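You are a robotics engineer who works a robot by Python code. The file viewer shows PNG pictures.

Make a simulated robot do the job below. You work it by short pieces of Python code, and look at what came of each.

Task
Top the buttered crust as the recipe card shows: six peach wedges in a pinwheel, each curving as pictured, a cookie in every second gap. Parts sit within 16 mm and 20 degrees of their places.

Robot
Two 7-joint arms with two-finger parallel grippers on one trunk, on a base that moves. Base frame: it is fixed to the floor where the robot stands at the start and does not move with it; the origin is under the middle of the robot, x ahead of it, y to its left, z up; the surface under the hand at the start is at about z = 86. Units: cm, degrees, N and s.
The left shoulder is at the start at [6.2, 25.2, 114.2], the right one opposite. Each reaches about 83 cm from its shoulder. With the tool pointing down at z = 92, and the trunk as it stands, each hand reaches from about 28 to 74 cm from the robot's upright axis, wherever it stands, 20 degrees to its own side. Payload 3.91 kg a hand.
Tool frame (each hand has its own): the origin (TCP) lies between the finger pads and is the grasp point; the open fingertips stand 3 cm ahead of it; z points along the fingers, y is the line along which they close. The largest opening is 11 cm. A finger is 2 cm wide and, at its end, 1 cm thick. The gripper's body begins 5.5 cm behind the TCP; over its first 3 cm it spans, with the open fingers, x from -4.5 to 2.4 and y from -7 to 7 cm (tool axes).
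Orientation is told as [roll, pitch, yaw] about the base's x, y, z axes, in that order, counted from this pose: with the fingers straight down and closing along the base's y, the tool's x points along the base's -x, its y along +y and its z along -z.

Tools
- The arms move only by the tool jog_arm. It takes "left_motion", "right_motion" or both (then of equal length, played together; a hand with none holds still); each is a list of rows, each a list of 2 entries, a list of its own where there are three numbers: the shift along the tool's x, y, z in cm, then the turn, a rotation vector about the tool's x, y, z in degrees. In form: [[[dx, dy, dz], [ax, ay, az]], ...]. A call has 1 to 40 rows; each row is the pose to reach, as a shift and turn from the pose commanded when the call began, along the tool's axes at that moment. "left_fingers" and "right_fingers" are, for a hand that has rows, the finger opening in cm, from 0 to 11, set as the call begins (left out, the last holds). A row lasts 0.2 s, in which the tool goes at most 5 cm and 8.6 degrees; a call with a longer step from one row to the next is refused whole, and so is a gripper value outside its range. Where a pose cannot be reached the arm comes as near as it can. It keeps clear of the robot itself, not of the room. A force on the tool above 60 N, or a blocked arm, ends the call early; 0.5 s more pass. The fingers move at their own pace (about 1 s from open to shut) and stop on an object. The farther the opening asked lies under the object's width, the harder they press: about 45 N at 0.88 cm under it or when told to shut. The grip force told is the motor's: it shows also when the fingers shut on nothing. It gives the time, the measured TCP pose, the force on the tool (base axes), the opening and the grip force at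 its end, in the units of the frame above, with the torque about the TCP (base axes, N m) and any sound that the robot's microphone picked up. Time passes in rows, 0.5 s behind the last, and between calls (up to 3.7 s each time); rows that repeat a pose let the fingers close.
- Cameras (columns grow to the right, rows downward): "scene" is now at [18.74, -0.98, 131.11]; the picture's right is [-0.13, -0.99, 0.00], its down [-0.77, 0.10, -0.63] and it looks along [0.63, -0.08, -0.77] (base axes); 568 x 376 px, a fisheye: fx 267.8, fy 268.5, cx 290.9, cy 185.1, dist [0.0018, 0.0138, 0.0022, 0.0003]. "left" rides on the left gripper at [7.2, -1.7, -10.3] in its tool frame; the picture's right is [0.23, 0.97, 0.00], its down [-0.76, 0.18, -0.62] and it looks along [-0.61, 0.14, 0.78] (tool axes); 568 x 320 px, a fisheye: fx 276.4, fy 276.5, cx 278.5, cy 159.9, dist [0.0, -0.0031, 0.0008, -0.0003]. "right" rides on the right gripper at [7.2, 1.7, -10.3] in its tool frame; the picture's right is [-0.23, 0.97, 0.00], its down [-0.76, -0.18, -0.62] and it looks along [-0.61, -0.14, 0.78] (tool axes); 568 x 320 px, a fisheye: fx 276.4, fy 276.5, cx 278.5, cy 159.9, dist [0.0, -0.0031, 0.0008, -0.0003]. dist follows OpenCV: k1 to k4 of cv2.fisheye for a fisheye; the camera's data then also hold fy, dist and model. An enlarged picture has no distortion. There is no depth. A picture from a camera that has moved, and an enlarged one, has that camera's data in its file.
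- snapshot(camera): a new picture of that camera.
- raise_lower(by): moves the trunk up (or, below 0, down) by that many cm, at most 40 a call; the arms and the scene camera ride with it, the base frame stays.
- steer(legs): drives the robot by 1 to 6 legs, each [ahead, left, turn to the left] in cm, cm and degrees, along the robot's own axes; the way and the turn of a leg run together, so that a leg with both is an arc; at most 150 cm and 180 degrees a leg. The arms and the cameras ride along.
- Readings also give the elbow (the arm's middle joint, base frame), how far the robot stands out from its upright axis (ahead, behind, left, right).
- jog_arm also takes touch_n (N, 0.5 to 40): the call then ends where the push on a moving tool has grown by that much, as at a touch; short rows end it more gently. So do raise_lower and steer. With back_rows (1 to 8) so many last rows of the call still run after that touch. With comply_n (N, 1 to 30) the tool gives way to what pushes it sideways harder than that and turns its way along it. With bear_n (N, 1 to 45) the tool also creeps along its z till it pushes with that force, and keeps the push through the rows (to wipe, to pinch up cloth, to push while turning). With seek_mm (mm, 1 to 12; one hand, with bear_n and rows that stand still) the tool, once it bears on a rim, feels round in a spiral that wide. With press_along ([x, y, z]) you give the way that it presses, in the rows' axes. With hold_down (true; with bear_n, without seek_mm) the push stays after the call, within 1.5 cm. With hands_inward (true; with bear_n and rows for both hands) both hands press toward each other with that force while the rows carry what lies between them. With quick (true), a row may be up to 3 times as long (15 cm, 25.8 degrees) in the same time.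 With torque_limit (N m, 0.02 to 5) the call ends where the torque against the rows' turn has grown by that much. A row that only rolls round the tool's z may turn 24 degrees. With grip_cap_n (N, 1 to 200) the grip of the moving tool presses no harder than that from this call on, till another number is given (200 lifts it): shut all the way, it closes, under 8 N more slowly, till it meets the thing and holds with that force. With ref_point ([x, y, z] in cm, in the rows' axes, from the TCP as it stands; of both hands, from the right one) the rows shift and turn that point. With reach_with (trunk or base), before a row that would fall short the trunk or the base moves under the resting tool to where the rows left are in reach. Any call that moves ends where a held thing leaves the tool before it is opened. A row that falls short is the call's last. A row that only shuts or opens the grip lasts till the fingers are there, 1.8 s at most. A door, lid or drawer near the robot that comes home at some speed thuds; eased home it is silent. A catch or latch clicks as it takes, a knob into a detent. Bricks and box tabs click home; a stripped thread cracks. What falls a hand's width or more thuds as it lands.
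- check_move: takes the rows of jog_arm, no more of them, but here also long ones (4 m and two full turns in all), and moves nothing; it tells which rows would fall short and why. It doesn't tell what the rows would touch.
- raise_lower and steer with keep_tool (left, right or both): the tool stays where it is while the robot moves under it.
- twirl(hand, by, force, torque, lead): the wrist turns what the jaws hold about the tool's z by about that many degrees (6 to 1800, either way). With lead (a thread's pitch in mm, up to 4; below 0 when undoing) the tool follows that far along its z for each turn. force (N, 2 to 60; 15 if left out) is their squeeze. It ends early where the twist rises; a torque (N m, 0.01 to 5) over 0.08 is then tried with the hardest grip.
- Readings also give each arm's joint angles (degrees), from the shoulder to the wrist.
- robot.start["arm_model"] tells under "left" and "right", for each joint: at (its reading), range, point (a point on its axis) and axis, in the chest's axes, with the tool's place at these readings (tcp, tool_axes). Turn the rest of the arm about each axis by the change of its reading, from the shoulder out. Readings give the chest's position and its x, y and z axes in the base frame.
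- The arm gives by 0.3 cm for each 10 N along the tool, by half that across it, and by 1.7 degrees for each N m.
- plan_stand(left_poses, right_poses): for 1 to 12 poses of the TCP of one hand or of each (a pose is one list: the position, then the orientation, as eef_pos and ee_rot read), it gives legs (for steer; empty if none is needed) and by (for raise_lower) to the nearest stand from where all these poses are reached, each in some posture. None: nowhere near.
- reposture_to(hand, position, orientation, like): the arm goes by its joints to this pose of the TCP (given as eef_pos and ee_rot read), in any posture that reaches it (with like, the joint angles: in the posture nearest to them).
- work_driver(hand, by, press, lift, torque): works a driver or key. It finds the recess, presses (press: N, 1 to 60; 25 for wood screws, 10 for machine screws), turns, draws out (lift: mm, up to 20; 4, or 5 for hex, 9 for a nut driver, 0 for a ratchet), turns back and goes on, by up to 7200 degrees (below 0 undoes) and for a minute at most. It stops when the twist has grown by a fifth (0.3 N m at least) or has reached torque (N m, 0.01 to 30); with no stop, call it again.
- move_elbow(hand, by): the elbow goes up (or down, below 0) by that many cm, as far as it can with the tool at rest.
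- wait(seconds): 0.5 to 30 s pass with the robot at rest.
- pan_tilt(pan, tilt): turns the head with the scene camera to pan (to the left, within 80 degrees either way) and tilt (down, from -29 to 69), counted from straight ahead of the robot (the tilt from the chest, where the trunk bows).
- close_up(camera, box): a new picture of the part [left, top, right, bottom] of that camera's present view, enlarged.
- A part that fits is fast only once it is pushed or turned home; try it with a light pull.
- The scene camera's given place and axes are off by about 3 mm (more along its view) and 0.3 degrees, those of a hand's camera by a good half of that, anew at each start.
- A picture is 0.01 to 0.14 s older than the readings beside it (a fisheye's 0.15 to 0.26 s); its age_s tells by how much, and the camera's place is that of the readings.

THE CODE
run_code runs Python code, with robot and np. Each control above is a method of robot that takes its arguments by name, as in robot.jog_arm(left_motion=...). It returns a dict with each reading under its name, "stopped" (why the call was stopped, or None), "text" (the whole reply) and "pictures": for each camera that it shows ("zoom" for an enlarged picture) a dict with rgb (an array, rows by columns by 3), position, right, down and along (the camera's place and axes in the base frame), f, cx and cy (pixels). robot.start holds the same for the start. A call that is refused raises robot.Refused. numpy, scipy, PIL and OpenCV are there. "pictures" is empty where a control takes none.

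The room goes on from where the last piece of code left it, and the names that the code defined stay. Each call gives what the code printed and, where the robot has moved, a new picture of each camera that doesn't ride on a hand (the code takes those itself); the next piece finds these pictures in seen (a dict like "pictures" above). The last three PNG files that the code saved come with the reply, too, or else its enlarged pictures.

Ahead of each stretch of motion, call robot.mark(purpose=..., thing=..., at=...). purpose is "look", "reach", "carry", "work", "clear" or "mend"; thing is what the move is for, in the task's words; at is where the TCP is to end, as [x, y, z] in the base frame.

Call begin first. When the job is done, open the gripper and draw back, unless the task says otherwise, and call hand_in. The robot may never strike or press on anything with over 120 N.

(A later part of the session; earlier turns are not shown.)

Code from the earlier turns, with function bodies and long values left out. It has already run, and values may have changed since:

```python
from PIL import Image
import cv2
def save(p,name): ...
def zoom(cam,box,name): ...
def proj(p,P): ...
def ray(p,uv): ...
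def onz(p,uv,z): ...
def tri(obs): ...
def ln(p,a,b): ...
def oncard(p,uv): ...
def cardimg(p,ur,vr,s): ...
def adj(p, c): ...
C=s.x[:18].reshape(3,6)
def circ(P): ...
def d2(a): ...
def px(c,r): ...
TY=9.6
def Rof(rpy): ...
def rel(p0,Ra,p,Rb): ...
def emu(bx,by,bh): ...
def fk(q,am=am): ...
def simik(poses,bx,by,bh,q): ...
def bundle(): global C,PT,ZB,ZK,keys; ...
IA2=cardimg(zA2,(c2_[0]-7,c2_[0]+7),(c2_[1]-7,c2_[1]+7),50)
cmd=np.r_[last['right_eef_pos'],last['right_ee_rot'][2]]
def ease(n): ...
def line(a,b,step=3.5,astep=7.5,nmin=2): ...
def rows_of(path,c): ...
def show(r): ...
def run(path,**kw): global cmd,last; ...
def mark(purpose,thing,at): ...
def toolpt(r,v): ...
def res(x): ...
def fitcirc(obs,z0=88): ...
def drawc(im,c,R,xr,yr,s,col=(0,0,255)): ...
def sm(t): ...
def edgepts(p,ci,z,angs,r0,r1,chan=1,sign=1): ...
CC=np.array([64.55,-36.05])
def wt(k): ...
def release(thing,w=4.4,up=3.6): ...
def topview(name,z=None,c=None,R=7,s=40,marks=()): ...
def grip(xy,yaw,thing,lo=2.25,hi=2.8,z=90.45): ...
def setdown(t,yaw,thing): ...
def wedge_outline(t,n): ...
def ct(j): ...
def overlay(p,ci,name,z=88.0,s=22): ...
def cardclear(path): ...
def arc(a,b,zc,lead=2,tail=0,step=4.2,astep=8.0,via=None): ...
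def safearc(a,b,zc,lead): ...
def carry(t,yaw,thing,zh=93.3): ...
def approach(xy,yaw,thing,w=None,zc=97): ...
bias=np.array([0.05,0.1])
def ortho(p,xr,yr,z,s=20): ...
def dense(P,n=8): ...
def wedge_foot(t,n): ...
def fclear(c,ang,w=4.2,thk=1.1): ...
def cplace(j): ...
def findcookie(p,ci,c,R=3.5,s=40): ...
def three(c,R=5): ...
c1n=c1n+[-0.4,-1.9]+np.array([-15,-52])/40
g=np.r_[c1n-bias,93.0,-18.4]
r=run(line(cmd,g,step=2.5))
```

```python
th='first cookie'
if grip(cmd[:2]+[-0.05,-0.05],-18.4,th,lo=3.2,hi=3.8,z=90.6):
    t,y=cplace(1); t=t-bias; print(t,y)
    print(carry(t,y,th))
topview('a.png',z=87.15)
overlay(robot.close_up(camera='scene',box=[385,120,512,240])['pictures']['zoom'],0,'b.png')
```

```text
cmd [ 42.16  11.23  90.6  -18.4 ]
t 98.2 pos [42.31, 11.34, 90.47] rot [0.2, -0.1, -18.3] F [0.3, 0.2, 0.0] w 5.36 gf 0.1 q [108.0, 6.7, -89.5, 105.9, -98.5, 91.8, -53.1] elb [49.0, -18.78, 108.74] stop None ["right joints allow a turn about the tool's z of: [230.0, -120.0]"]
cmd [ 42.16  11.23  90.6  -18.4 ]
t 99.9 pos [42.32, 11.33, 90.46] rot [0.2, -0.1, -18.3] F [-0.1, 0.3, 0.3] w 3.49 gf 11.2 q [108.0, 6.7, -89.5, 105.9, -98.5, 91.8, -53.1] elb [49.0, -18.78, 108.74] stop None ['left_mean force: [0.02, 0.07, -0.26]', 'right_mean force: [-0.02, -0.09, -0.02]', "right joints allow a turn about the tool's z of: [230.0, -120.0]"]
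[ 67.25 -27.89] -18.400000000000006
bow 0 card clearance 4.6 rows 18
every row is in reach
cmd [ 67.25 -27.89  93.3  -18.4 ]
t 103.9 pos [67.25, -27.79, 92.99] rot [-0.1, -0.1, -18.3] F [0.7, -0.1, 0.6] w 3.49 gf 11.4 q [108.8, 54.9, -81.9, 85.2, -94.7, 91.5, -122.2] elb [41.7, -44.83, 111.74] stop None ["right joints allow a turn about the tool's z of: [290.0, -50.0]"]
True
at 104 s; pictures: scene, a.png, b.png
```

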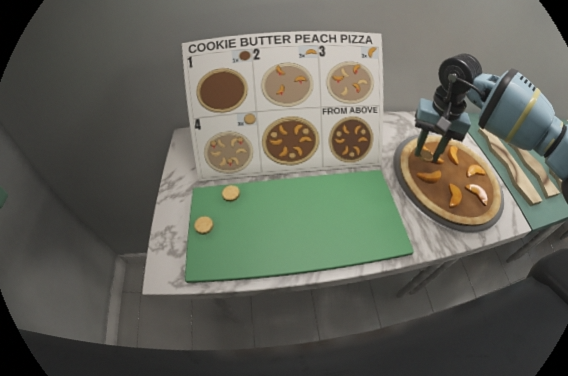

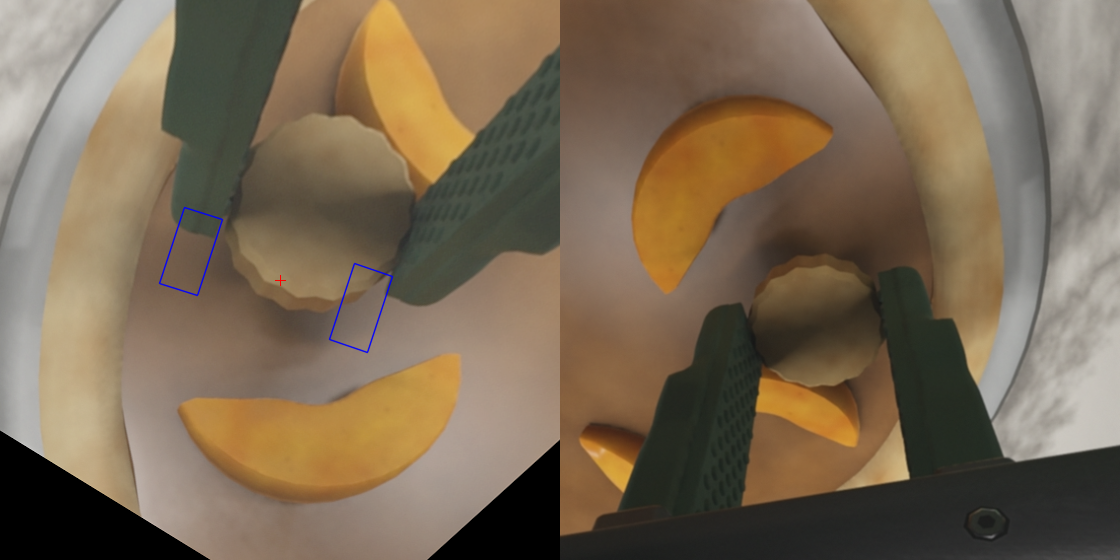

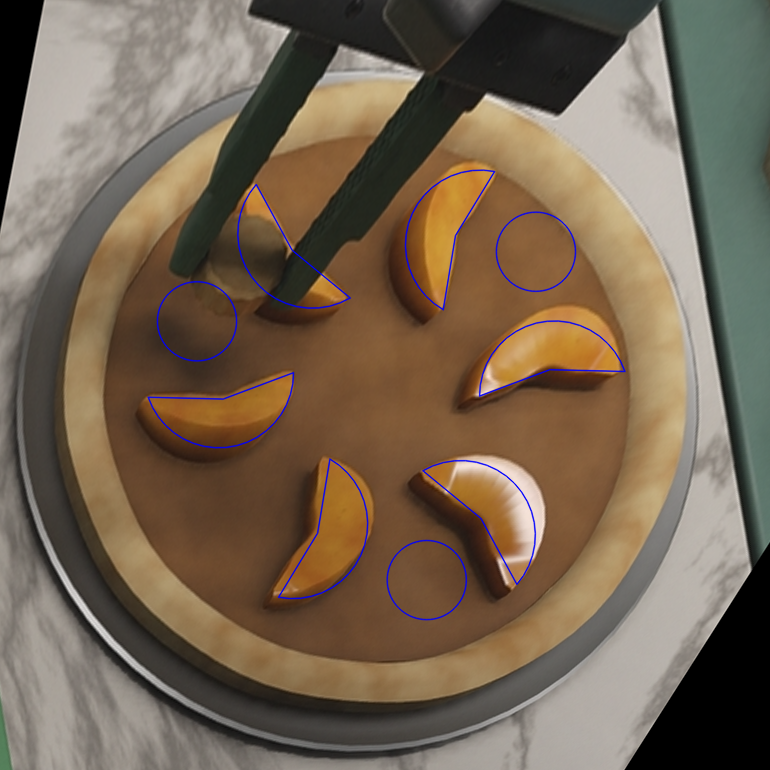

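```python
def setdown(t,yaw,thing,dz=0):
    mark('carry',thing,np.r_[t,90.4+dz])
    zs=[z+dz for z in (92.7,92.25,91.8,91.35,91.0,90.75,90.55,90.4,90.27,90.15,90.05)]
    r=run(np.array([np.r_[t,z,yaw] for z in zs]),touch_n=2)
    cmd[:2]=t; cmd[3]=yaw
    return cmd[2]<90.6+dz
ok=setdown(t,y,th,dz=0.12)
z_=zoom('right',[170,10,400,210],'c.png')
if ok:
    cmd[2]+=0.08
    r=release(th,w=4.15)
    overlay(robot.close_up(camera='right',box=[100,0,470,230])['pictures']['zoom'],2,'b.png',z=88.1)
```

```text
cmd [ 67.32 -27.91  90.31 -18.3 ]
t 106.3 pos [67.32, -27.91, 90.31] rot [-0.2, -0.2, -18.3] F [-0.3, -0.6, 0.0] w 3.49 gf 11.0 q [106.1, 54.7, -82.5, 84.8, -96.1, 88.5, -122.3] elb [41.98, -44.99, 110.86] stop stopped in row 10 (right hand): the force on the tool changed by as much as was asked; the commanded pose now lies on the row's line, as far along as the tool got ["right joints allow a turn about the tool's z of: [290.0, -50.0]", "stopped in row 10 (right hand): the force on the tool changed by as much as was asked; the commanded pose now lies on the row's line, as far along as the tool got"]
cmd [ 67.25 -27.89  93.99 -18.4 ]
t 108.4 pos [67.35, -27.76, 94.11] rot [-0.1, -0.2, -18.3] F [-0.6, 0.2, 0.1] w 4.18 gf 0.0 q [109.3, 54.8, -80.9, 85.2, -94.6, 92.8, -122.2] elb [41.96, -45.08, 111.7] stop None ["right joints allow a turn about the tool's z of: [290.0, -50.0]"]
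at 108 s; pictures: scene, c.png, b.png
```

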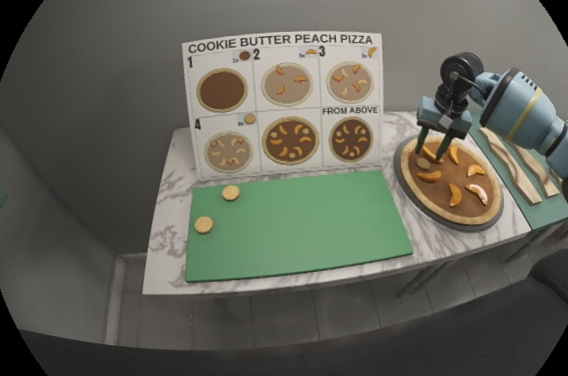

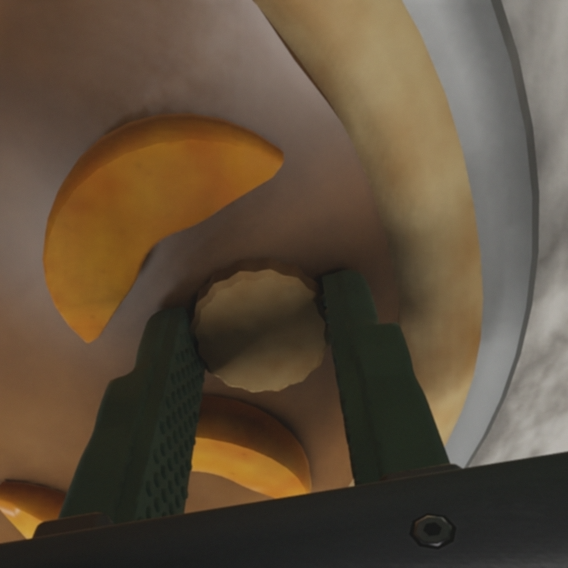

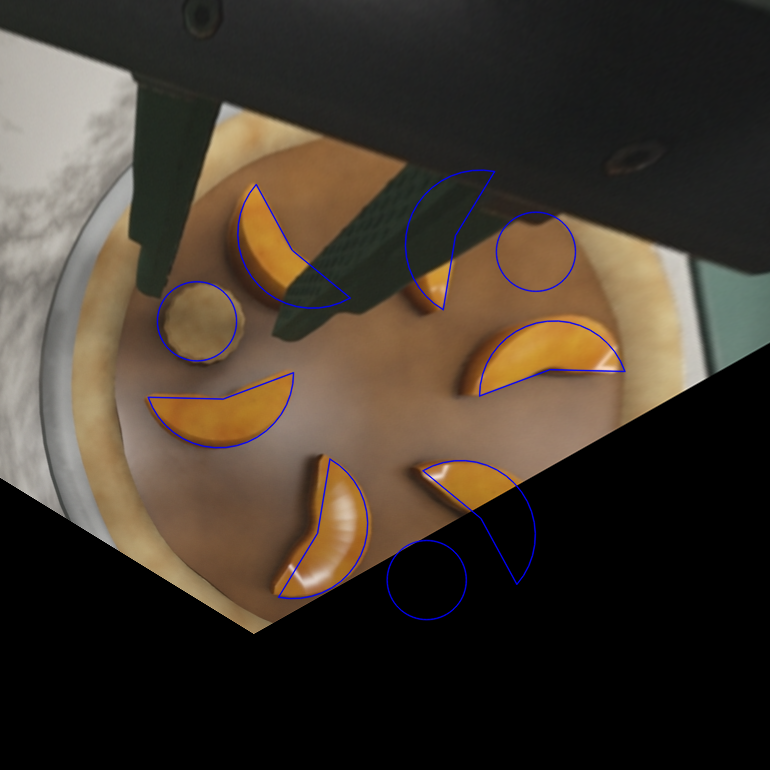

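```python
pS=robot.close_up(camera='scene',box=[180,170,260,250])['pictures']['zoom']
Image.fromarray(np.hstack([findcookie(pS,0,PT[k]) for k in ('c2','c3')])).save('b.png')
if approach(PT['c3'][:2]-bias,-18.4,'second cookie',w=5.4): topview('a.png',z=ZK)
```

```text
bow 8 card clearance 4.8 rows 16
every row is in reach
cmd [ 56.46  15.55  94.   -18.4 ]
t 112.1 pos [56.6, 15.73, 93.98] rot [-0.2, -0.1, -18.3] F [-0.5, 1.0, -0.2] w 5.41 gf 0.0 q [111.8, -1.7, -85.0, 69.3, -96.2, 93.3, -81.5] elb [48.66, -13.73, 111.36] stop None ["right joints allow a turn about the tool's z of: [260.0, -90.0]"]
at 112 s; pictures: scene, b.png, a.png
```

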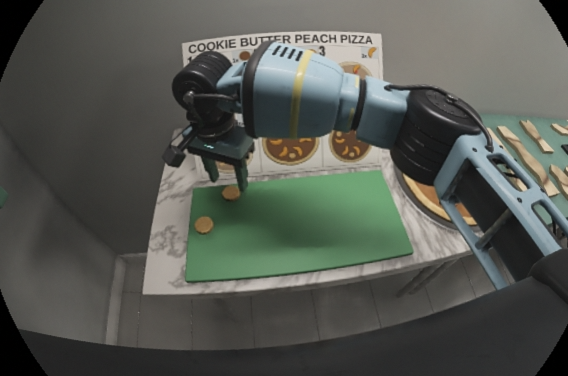

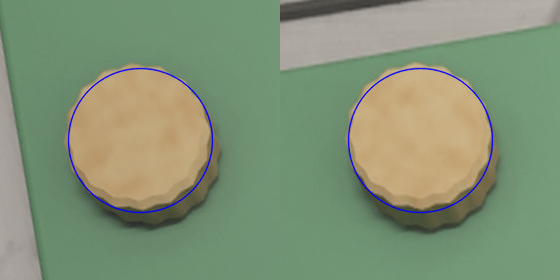

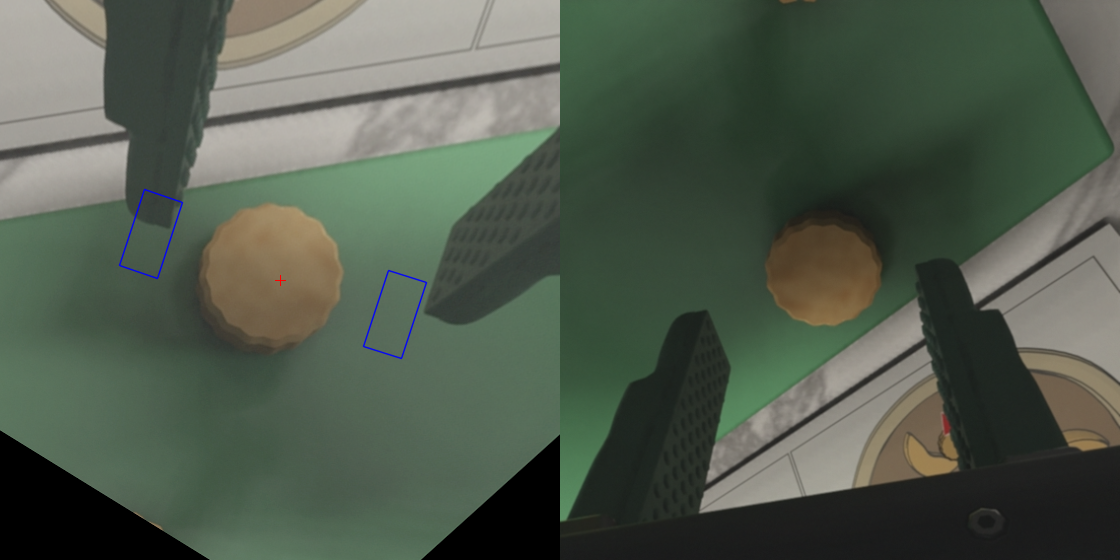

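```python
th='second cookie'
if grip(cmd[:2]+[0.05,0.0],-18.4,th,lo=3.2,hi=3.8,z=90.6):
    t,y=cplace(2); t=t-bias*0.5; print(t,y)
    print(carry(t,y,th))
topview('a.png',z=87.15)
overlay(robot.close_up(camera='scene',box=[385,120,512,240])['pictures']['zoom'],0,'b.png')
```

```text
cmd [ 56.51  15.55  90.6  -18.4 ]
t 113.8 pos [56.67, 15.63, 90.65] rot [-0.2, -0.1, -18.3] F [-0.8, -0.6, -0.3] w 5.41 gf 0.1 q [108.9, -1.7, -87.0, 68.6, -98.3, 90.4, -82.0] elb [48.48, -13.93, 109.72] stop None ["right joints allow a turn about the tool's z of: [270.0, -90.0]"]
cmd [ 56.51  15.55  90.6  -18.4 ]
t 115.6 pos [56.67, 15.63, 90.66] rot [-0.2, -0.1, -18.3] F [0.8, 0.7, 0.1] w 3.47 gf 11.4 q [108.9, -1.7, -87.0, 68.6, -98.3, 90.4, -82.0] elb [48.48, -13.93, 109.72] stop None ['left_mean force: [0.04, 0.03, -0.1]', 'right_mean force: [0.04, -0.03, -0.03]', "right joints allow a turn about the tool's z of: [270.0, -90.0]"]
[ 56.   -37.85] -78.39999999999998
bow 0 card clearance 4.0 rows 20
every row is in reach
cmd [ 56.   -37.85  93.3  -78.4 ]
t 120.1 pos [56.2, -37.82, 93.29] rot [-0.2, 0.1, -78.5] F [-0.1, 0.7, 0.2] w 3.47 gf 10.8 q [102.2, 80.5, -77.1, 108.1, -92.4, 89.8, -64.7] elb [29.91, -54.05, 112.46] stop None ["right joints allow a turn about the tool's z of: [230.0, -100.0]"]
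True
at 120 s; pictures: scene, a.png, b.png
```

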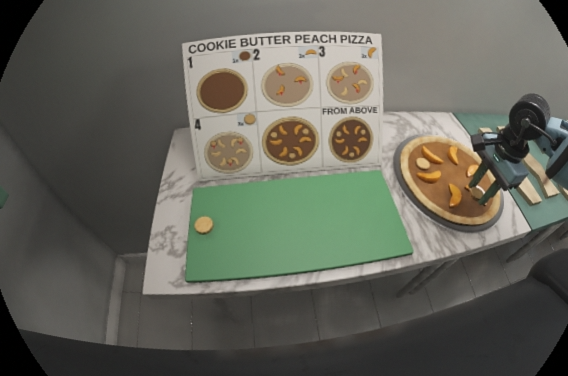

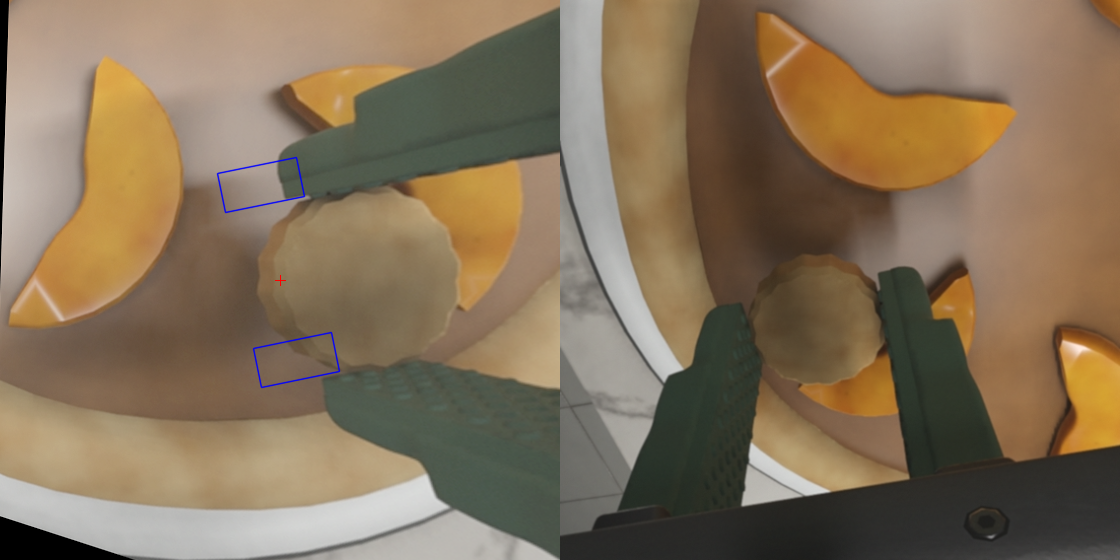

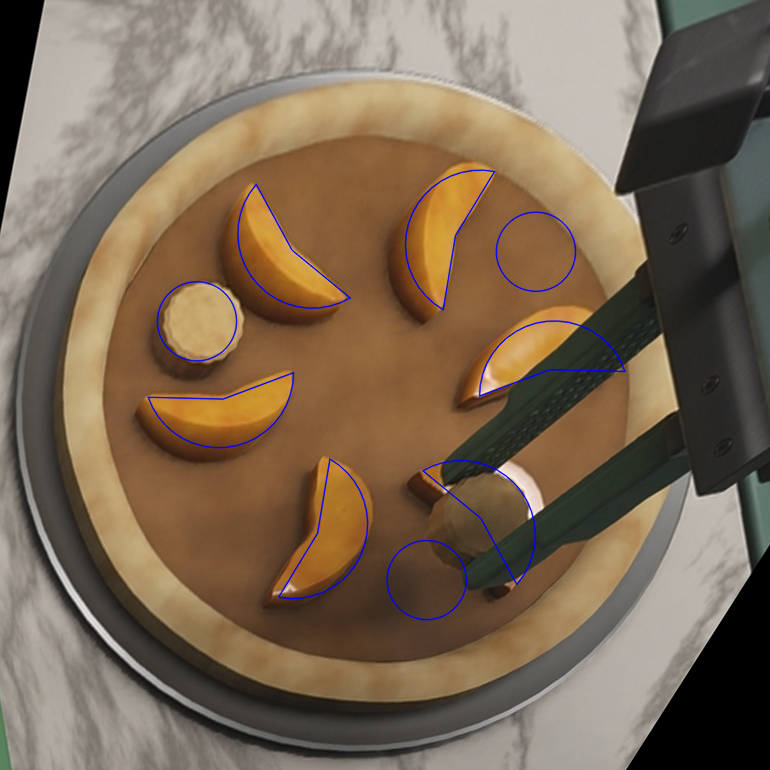

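```python
t=t+[-0.13,-0.03]
ok=setdown(t,y,th,dz=0.2)
z_=zoom('right',[170,10,400,210],'c.png')
if ok:
    cmd[2]+=0.05
    r=release(th,w=4.15)
    overlay(robot.close_up(camera='right',box=[100,0,470,230])['pictures']['zoom'],2,'b.png',z=88.1)
    if not r['stopped'] and approach(PT['c2'][:2]-bias,-100,'third cookie',w=5.4): topview('a.png',z=ZK)
```

```text
cmd [ 55.98 -37.66  90.49 -78.4 ]
t 122.8 pos [55.98, -37.66, 90.49] rot [-0.2, 0.0, -78.4] F [-0.5, -0.6, 0.5] w 3.47 gf 11.1 q [98.9, 80.3, -78.4, 108.1, -94.4, 85.7, -64.5] elb [29.76, -53.71, 112.22] stop stopped in row 11 (right hand): the force on the tool changed by as much as was asked; the commanded pose now lies on the row's line, as far along as the tool got ["right joints allow a turn about the tool's z of: [230.0, -100.0]", "stopped in row 11 (right hand): the force on the tool changed by as much as was asked; the commanded pose now lies on the row's line, as far along as the tool got"]
cmd [ 55.87 -37.88  94.14 -78.4 ]
t 124.9 pos [55.82, -37.8, 94.13] rot [-0.2, 0.0, -78.4] F [0.1, -0.5, 0.2] w 4.21 gf 0.0 q [101.7, 80.7, -75.3, 108.7, -92.1, 91.1, -64.5] elb [29.45, -54.18, 112.83] stop None ["right joints allow a turn about the tool's z of: [230.0, -100.0]"]
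bow 0 card clearance 10.2 rows 20
every row is in reach
cmd [  48.7    19.51   94.   -100.  ]
t 129.4 pos [48.9, 19.6, 93.99] rot [0.0, -0.1, -99.8] F [-0.3, 0.7, -0.2] w 5.4 gf 0.0 q [109.0, -7.0, -82.9, 76.8, -99.0, 96.1, 12.2] elb [47.37, -11.08, 110.29] stop None ["right joints allow a turn about the tool's z of: [160.0, -180.0]"]
at 129 s; pictures: scene, c.png, b.png, a.png
```

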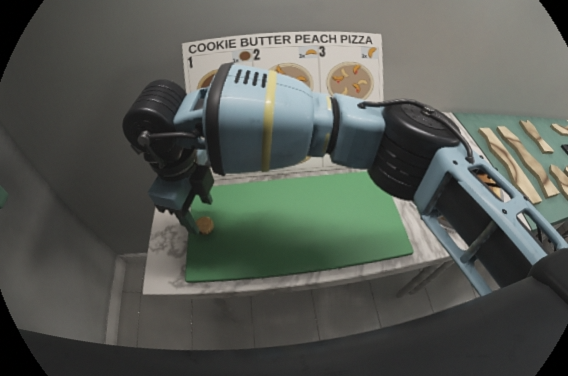

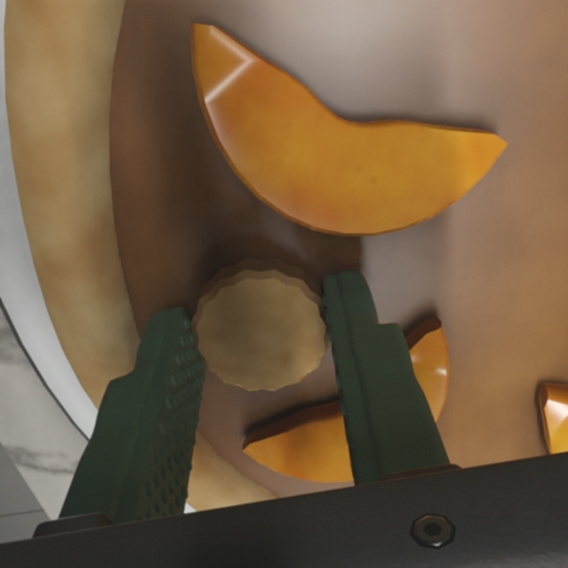

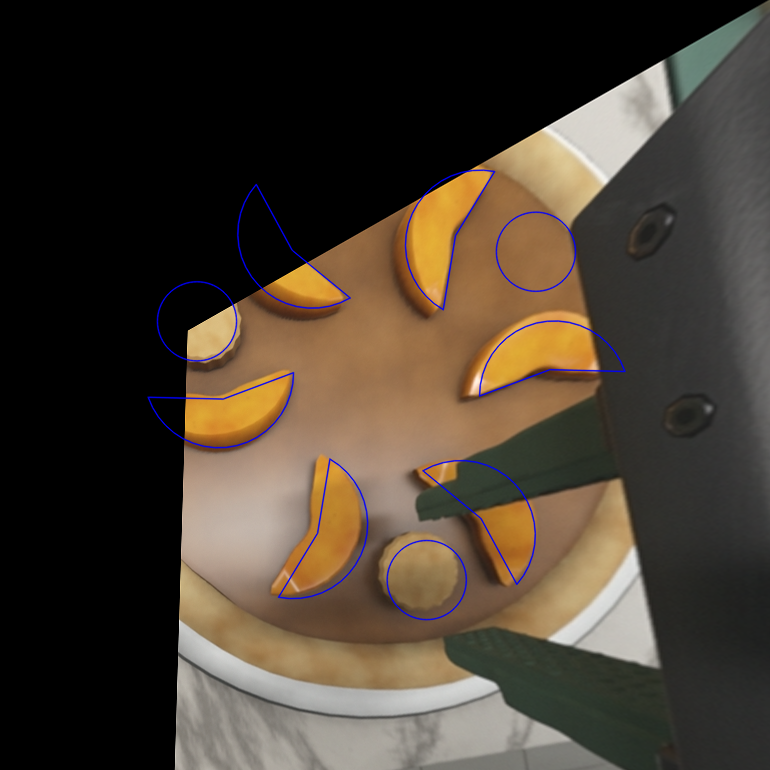

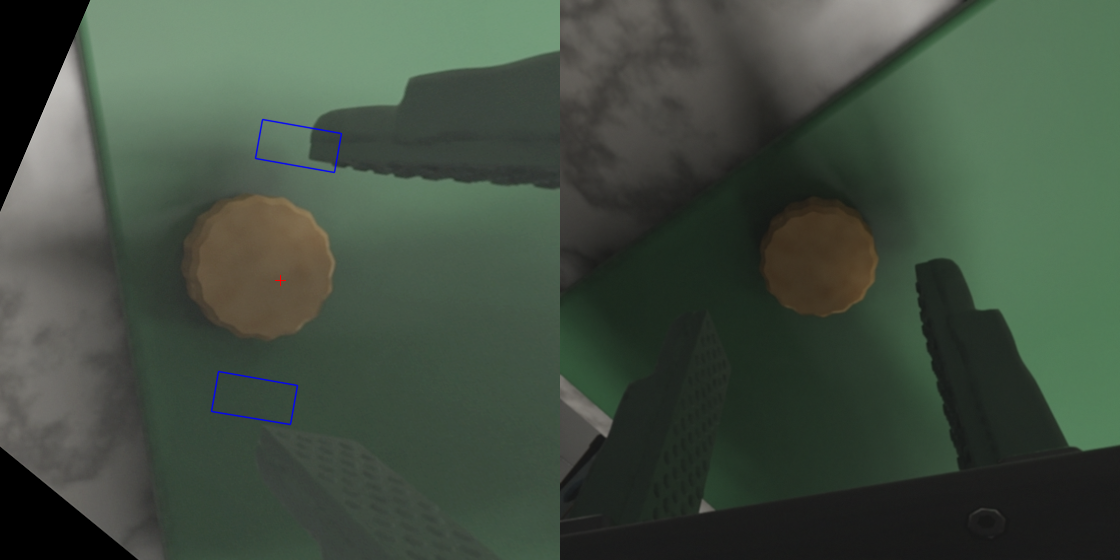

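```python
th='third cookie'
if grip(cmd[:2]+[0.08,0.22],-100,th,lo=3.2,hi=3.8,z=90.55):
    t,y=cplace(0); t=t-bias; print(t,y)
    print(carry(t,y,th))
topview('a.png',z=87.15)
overlay(robot.close_up(camera='scene',box=[385,120,512,240])['pictures']['zoom'],0,'b.png')
```

```text
cmd [  48.78   19.73   90.55 -100.  ]
t 131.1 pos [48.85, 19.83, 90.41] rot [0.0, -0.1, -99.8] F [-0.6, 0.1, 0.0] w 5.4 gf 0.1 q [106.1, -7.3, -85.6, 75.5, -101.4, 93.0, 11.5] elb [46.88, -10.53, 108.6] stop None ["right joints allow a turn about the tool's z of: [170.0, -180.0]"]
cmd [  48.78   19.73   90.55 -100.  ]
t 132.9 pos [48.86, 19.81, 90.4] rot [0.0, -0.1, -99.8] F [-0.2, 1.2, -0.2] w 3.52 gf 11.2 q [106.0, -7.3, -85.6, 75.6, -101.4, 93.0, 11.5] elb [46.61, -10.62, 108.6] stop None ['left_mean force: [0.19, 0.09, 0.11]', 'right_mean force: [0.01, -0.01, 0.19]', "right joints allow a turn about the tool's z of: [170.0, -180.0]"]
[ 70.28 -42.66] -138.4
bow 6 card clearance 5.0 rows 24
every row is in reach
cmd [  70.28  -42.66   93.3  -138.4 ]
t 138.1 pos [70.33, -42.59, 93.15] rot [0.0, -0.2, -138.2] F [0.3, -0.1, -0.2] w 3.52 gf 11.1 q [105.5, 59.2, -74.8, 64.3, -97.7, 93.0, -28.1] elb [39.95, -46.81, 111.01] stop None ["right joints allow a turn about the tool's z of: [200.0, -140.0]"]
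True
at 138 s; pictures: scene, a.png, b.png
```

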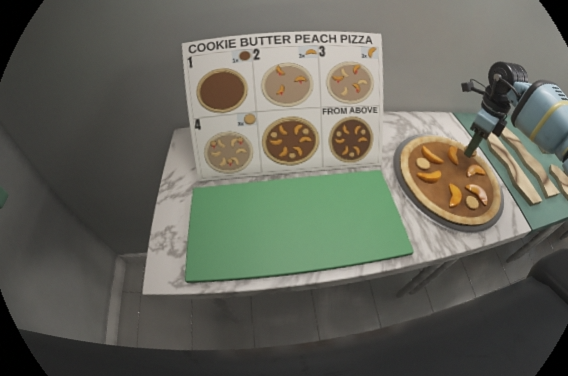

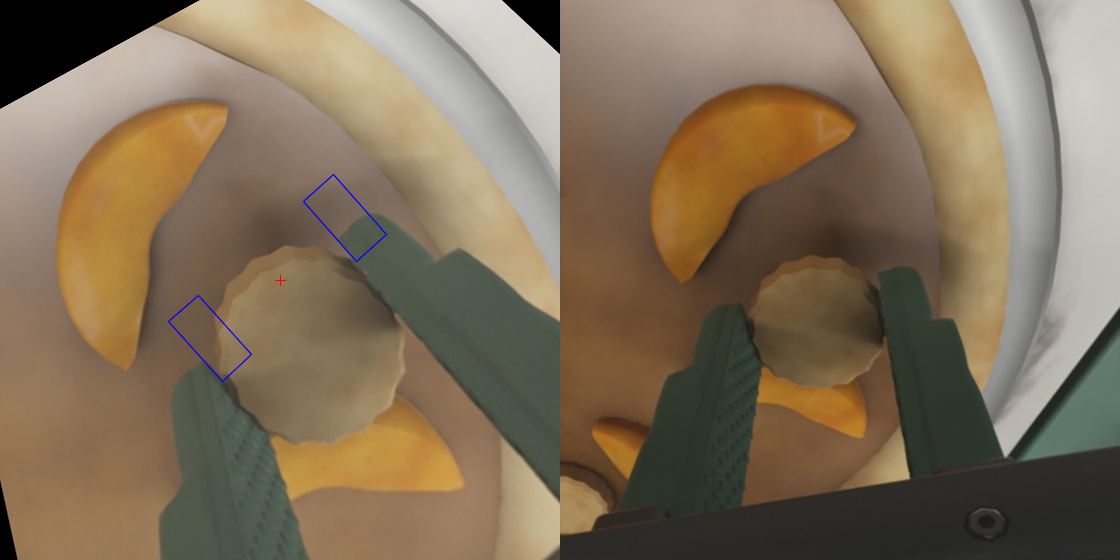

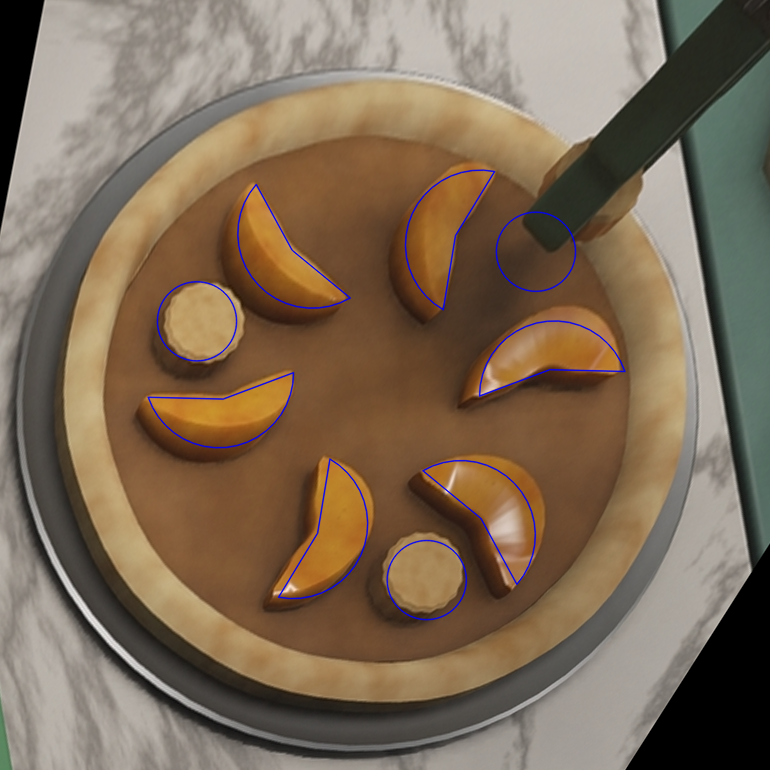

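```python
t=t+0.12*d2(ct(0)[1])
ok=setdown(t,y,th,dz=0.08)
z_=zoom('right',[170,10,400,210],'c.png')
if ok:
    cmd[2]+=0.06
    g=np.array([58,-45,107,cmd[3]]); mark('clear',th,g)
    N=14; s=ease(N); P=cmd+s[:,None]*(g-cmd)
    P[:,:2]=cmd[:2]+(np.clip((s-0.22)/0.78,0,1)**1.6)[:,None]*(g-cmd)[:2]
    path=np.vstack([cmd,cmd,cmd,P])
    chk=robot.check_move(right_motion=rows_of(path,cmd))['text']; print(chk)
    if chk.startswith('every'): r=run(path,right_fingers=4.25)
zF=zoom('scene',[385,120,512,240],'a.png')
overlay(zF,0,'b.png')
```

```text
cmd [  70.5   -42.62   90.32 -138.2 ]
t 140.8 pos [70.5, -42.62, 90.32] rot [0.1, -0.1, -138.2] F [-0.2, -0.7, 0.4] w 3.52 gf 10.9 q [102.6, 58.6, -75.1, 63.0, -98.0, 89.5, -28.7] elb [39.87, -46.5, 109.88] stop stopped in row 11 (right hand): the force on the tool changed by as much as was asked; the commanded pose now lies on the row's line, as far along as the tool got ["right joints allow a turn about the tool's z of: [200.0, -140.0]", "stopped in row 11 (right hand): the force on the tool changed by as much as was asked; the commanded pose now lies on the row's line, as far along as the tool got"]
every row is in reach
cmd [  58.   -45.   107.  -138.4]
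t 144.9 pos [58.06, -44.96, 107.02] rot [0.3, -0.1, -138.3] F [-0.9, 0.3, -0.2] w 4.2 gf 0.0 q [113.8, 79.0, -66.1, 93.1, -89.6, 111.4, -18.3] elb [30.57, -53.59, 114.76] stop None ["right joints allow a turn about the tool's z of: [190.0, -150.0]"]
at 145 s; pictures: scene, c.png, a.png, b.png
```

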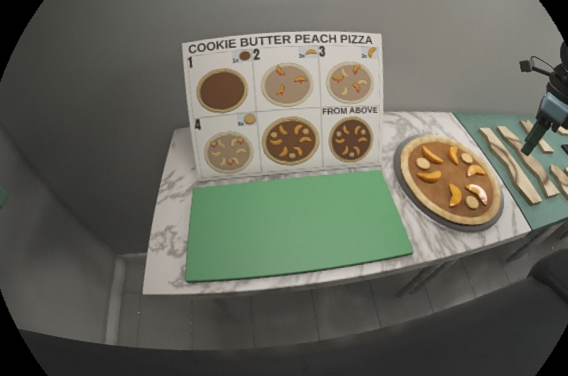

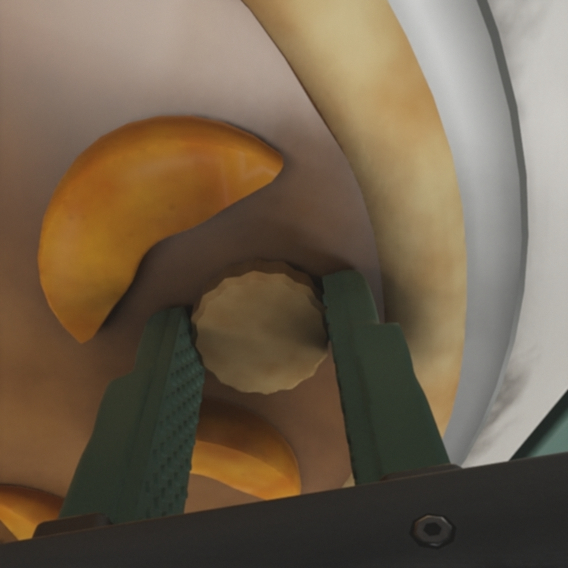

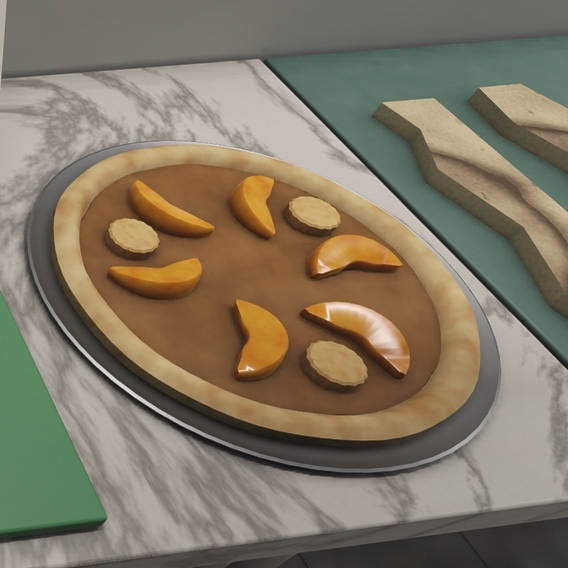

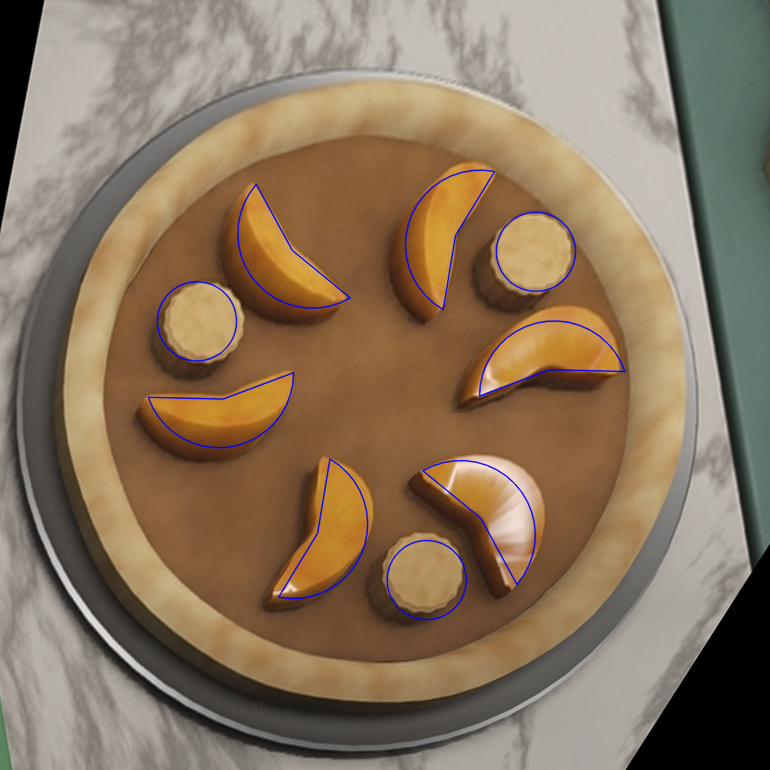

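```python
cc=np.array([325,371.]);sc=18.0
U,V=np.meshgrid(np.arange(700),np.arange(700))
P=CC+((U-cc[0])/sc)[...,None]*d2(TY-90)+((cc[1]-V)/sc)[...,None]*d2(TY)
zF=robot.close_up(camera='scene',box=[385,120,512,240])['pictures']['zoom']
uv=proj(adj(zF,C[0]),np.dstack([P,np.full(U.shape,88.05)])).astype(np.float32)
real=cv2.remap(np.asarray(zF['rgb']).astype(np.uint8),uv[...,0],uv[...,1],cv2.INTER_CUBIC)
card=cv2.resize(IA2,(700,700)); ed=cv2.Canny(cv2.GaussianBlur(card,(0,0),1.5),40,90)
real[ed>0]=(0,0,255)
Image.fromarray(np.hstack([card[80:660,40:620],real[80:660,40:620]])).save('a.png')
```

```text
at 145 s; pictures: a.png
```

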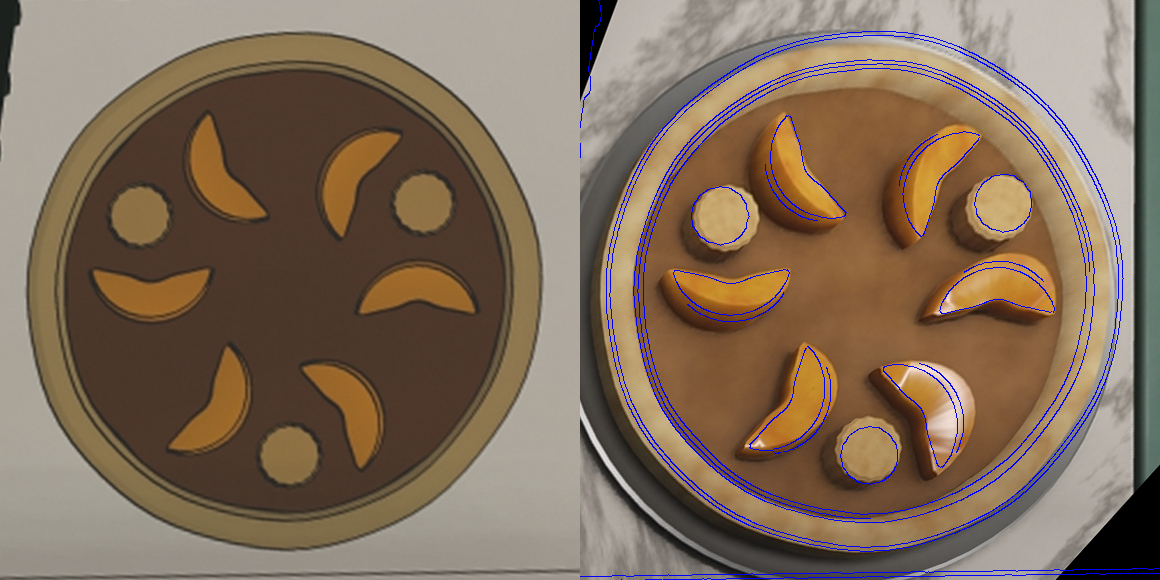

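Request:
hand_in()

```text
Handed in.
```

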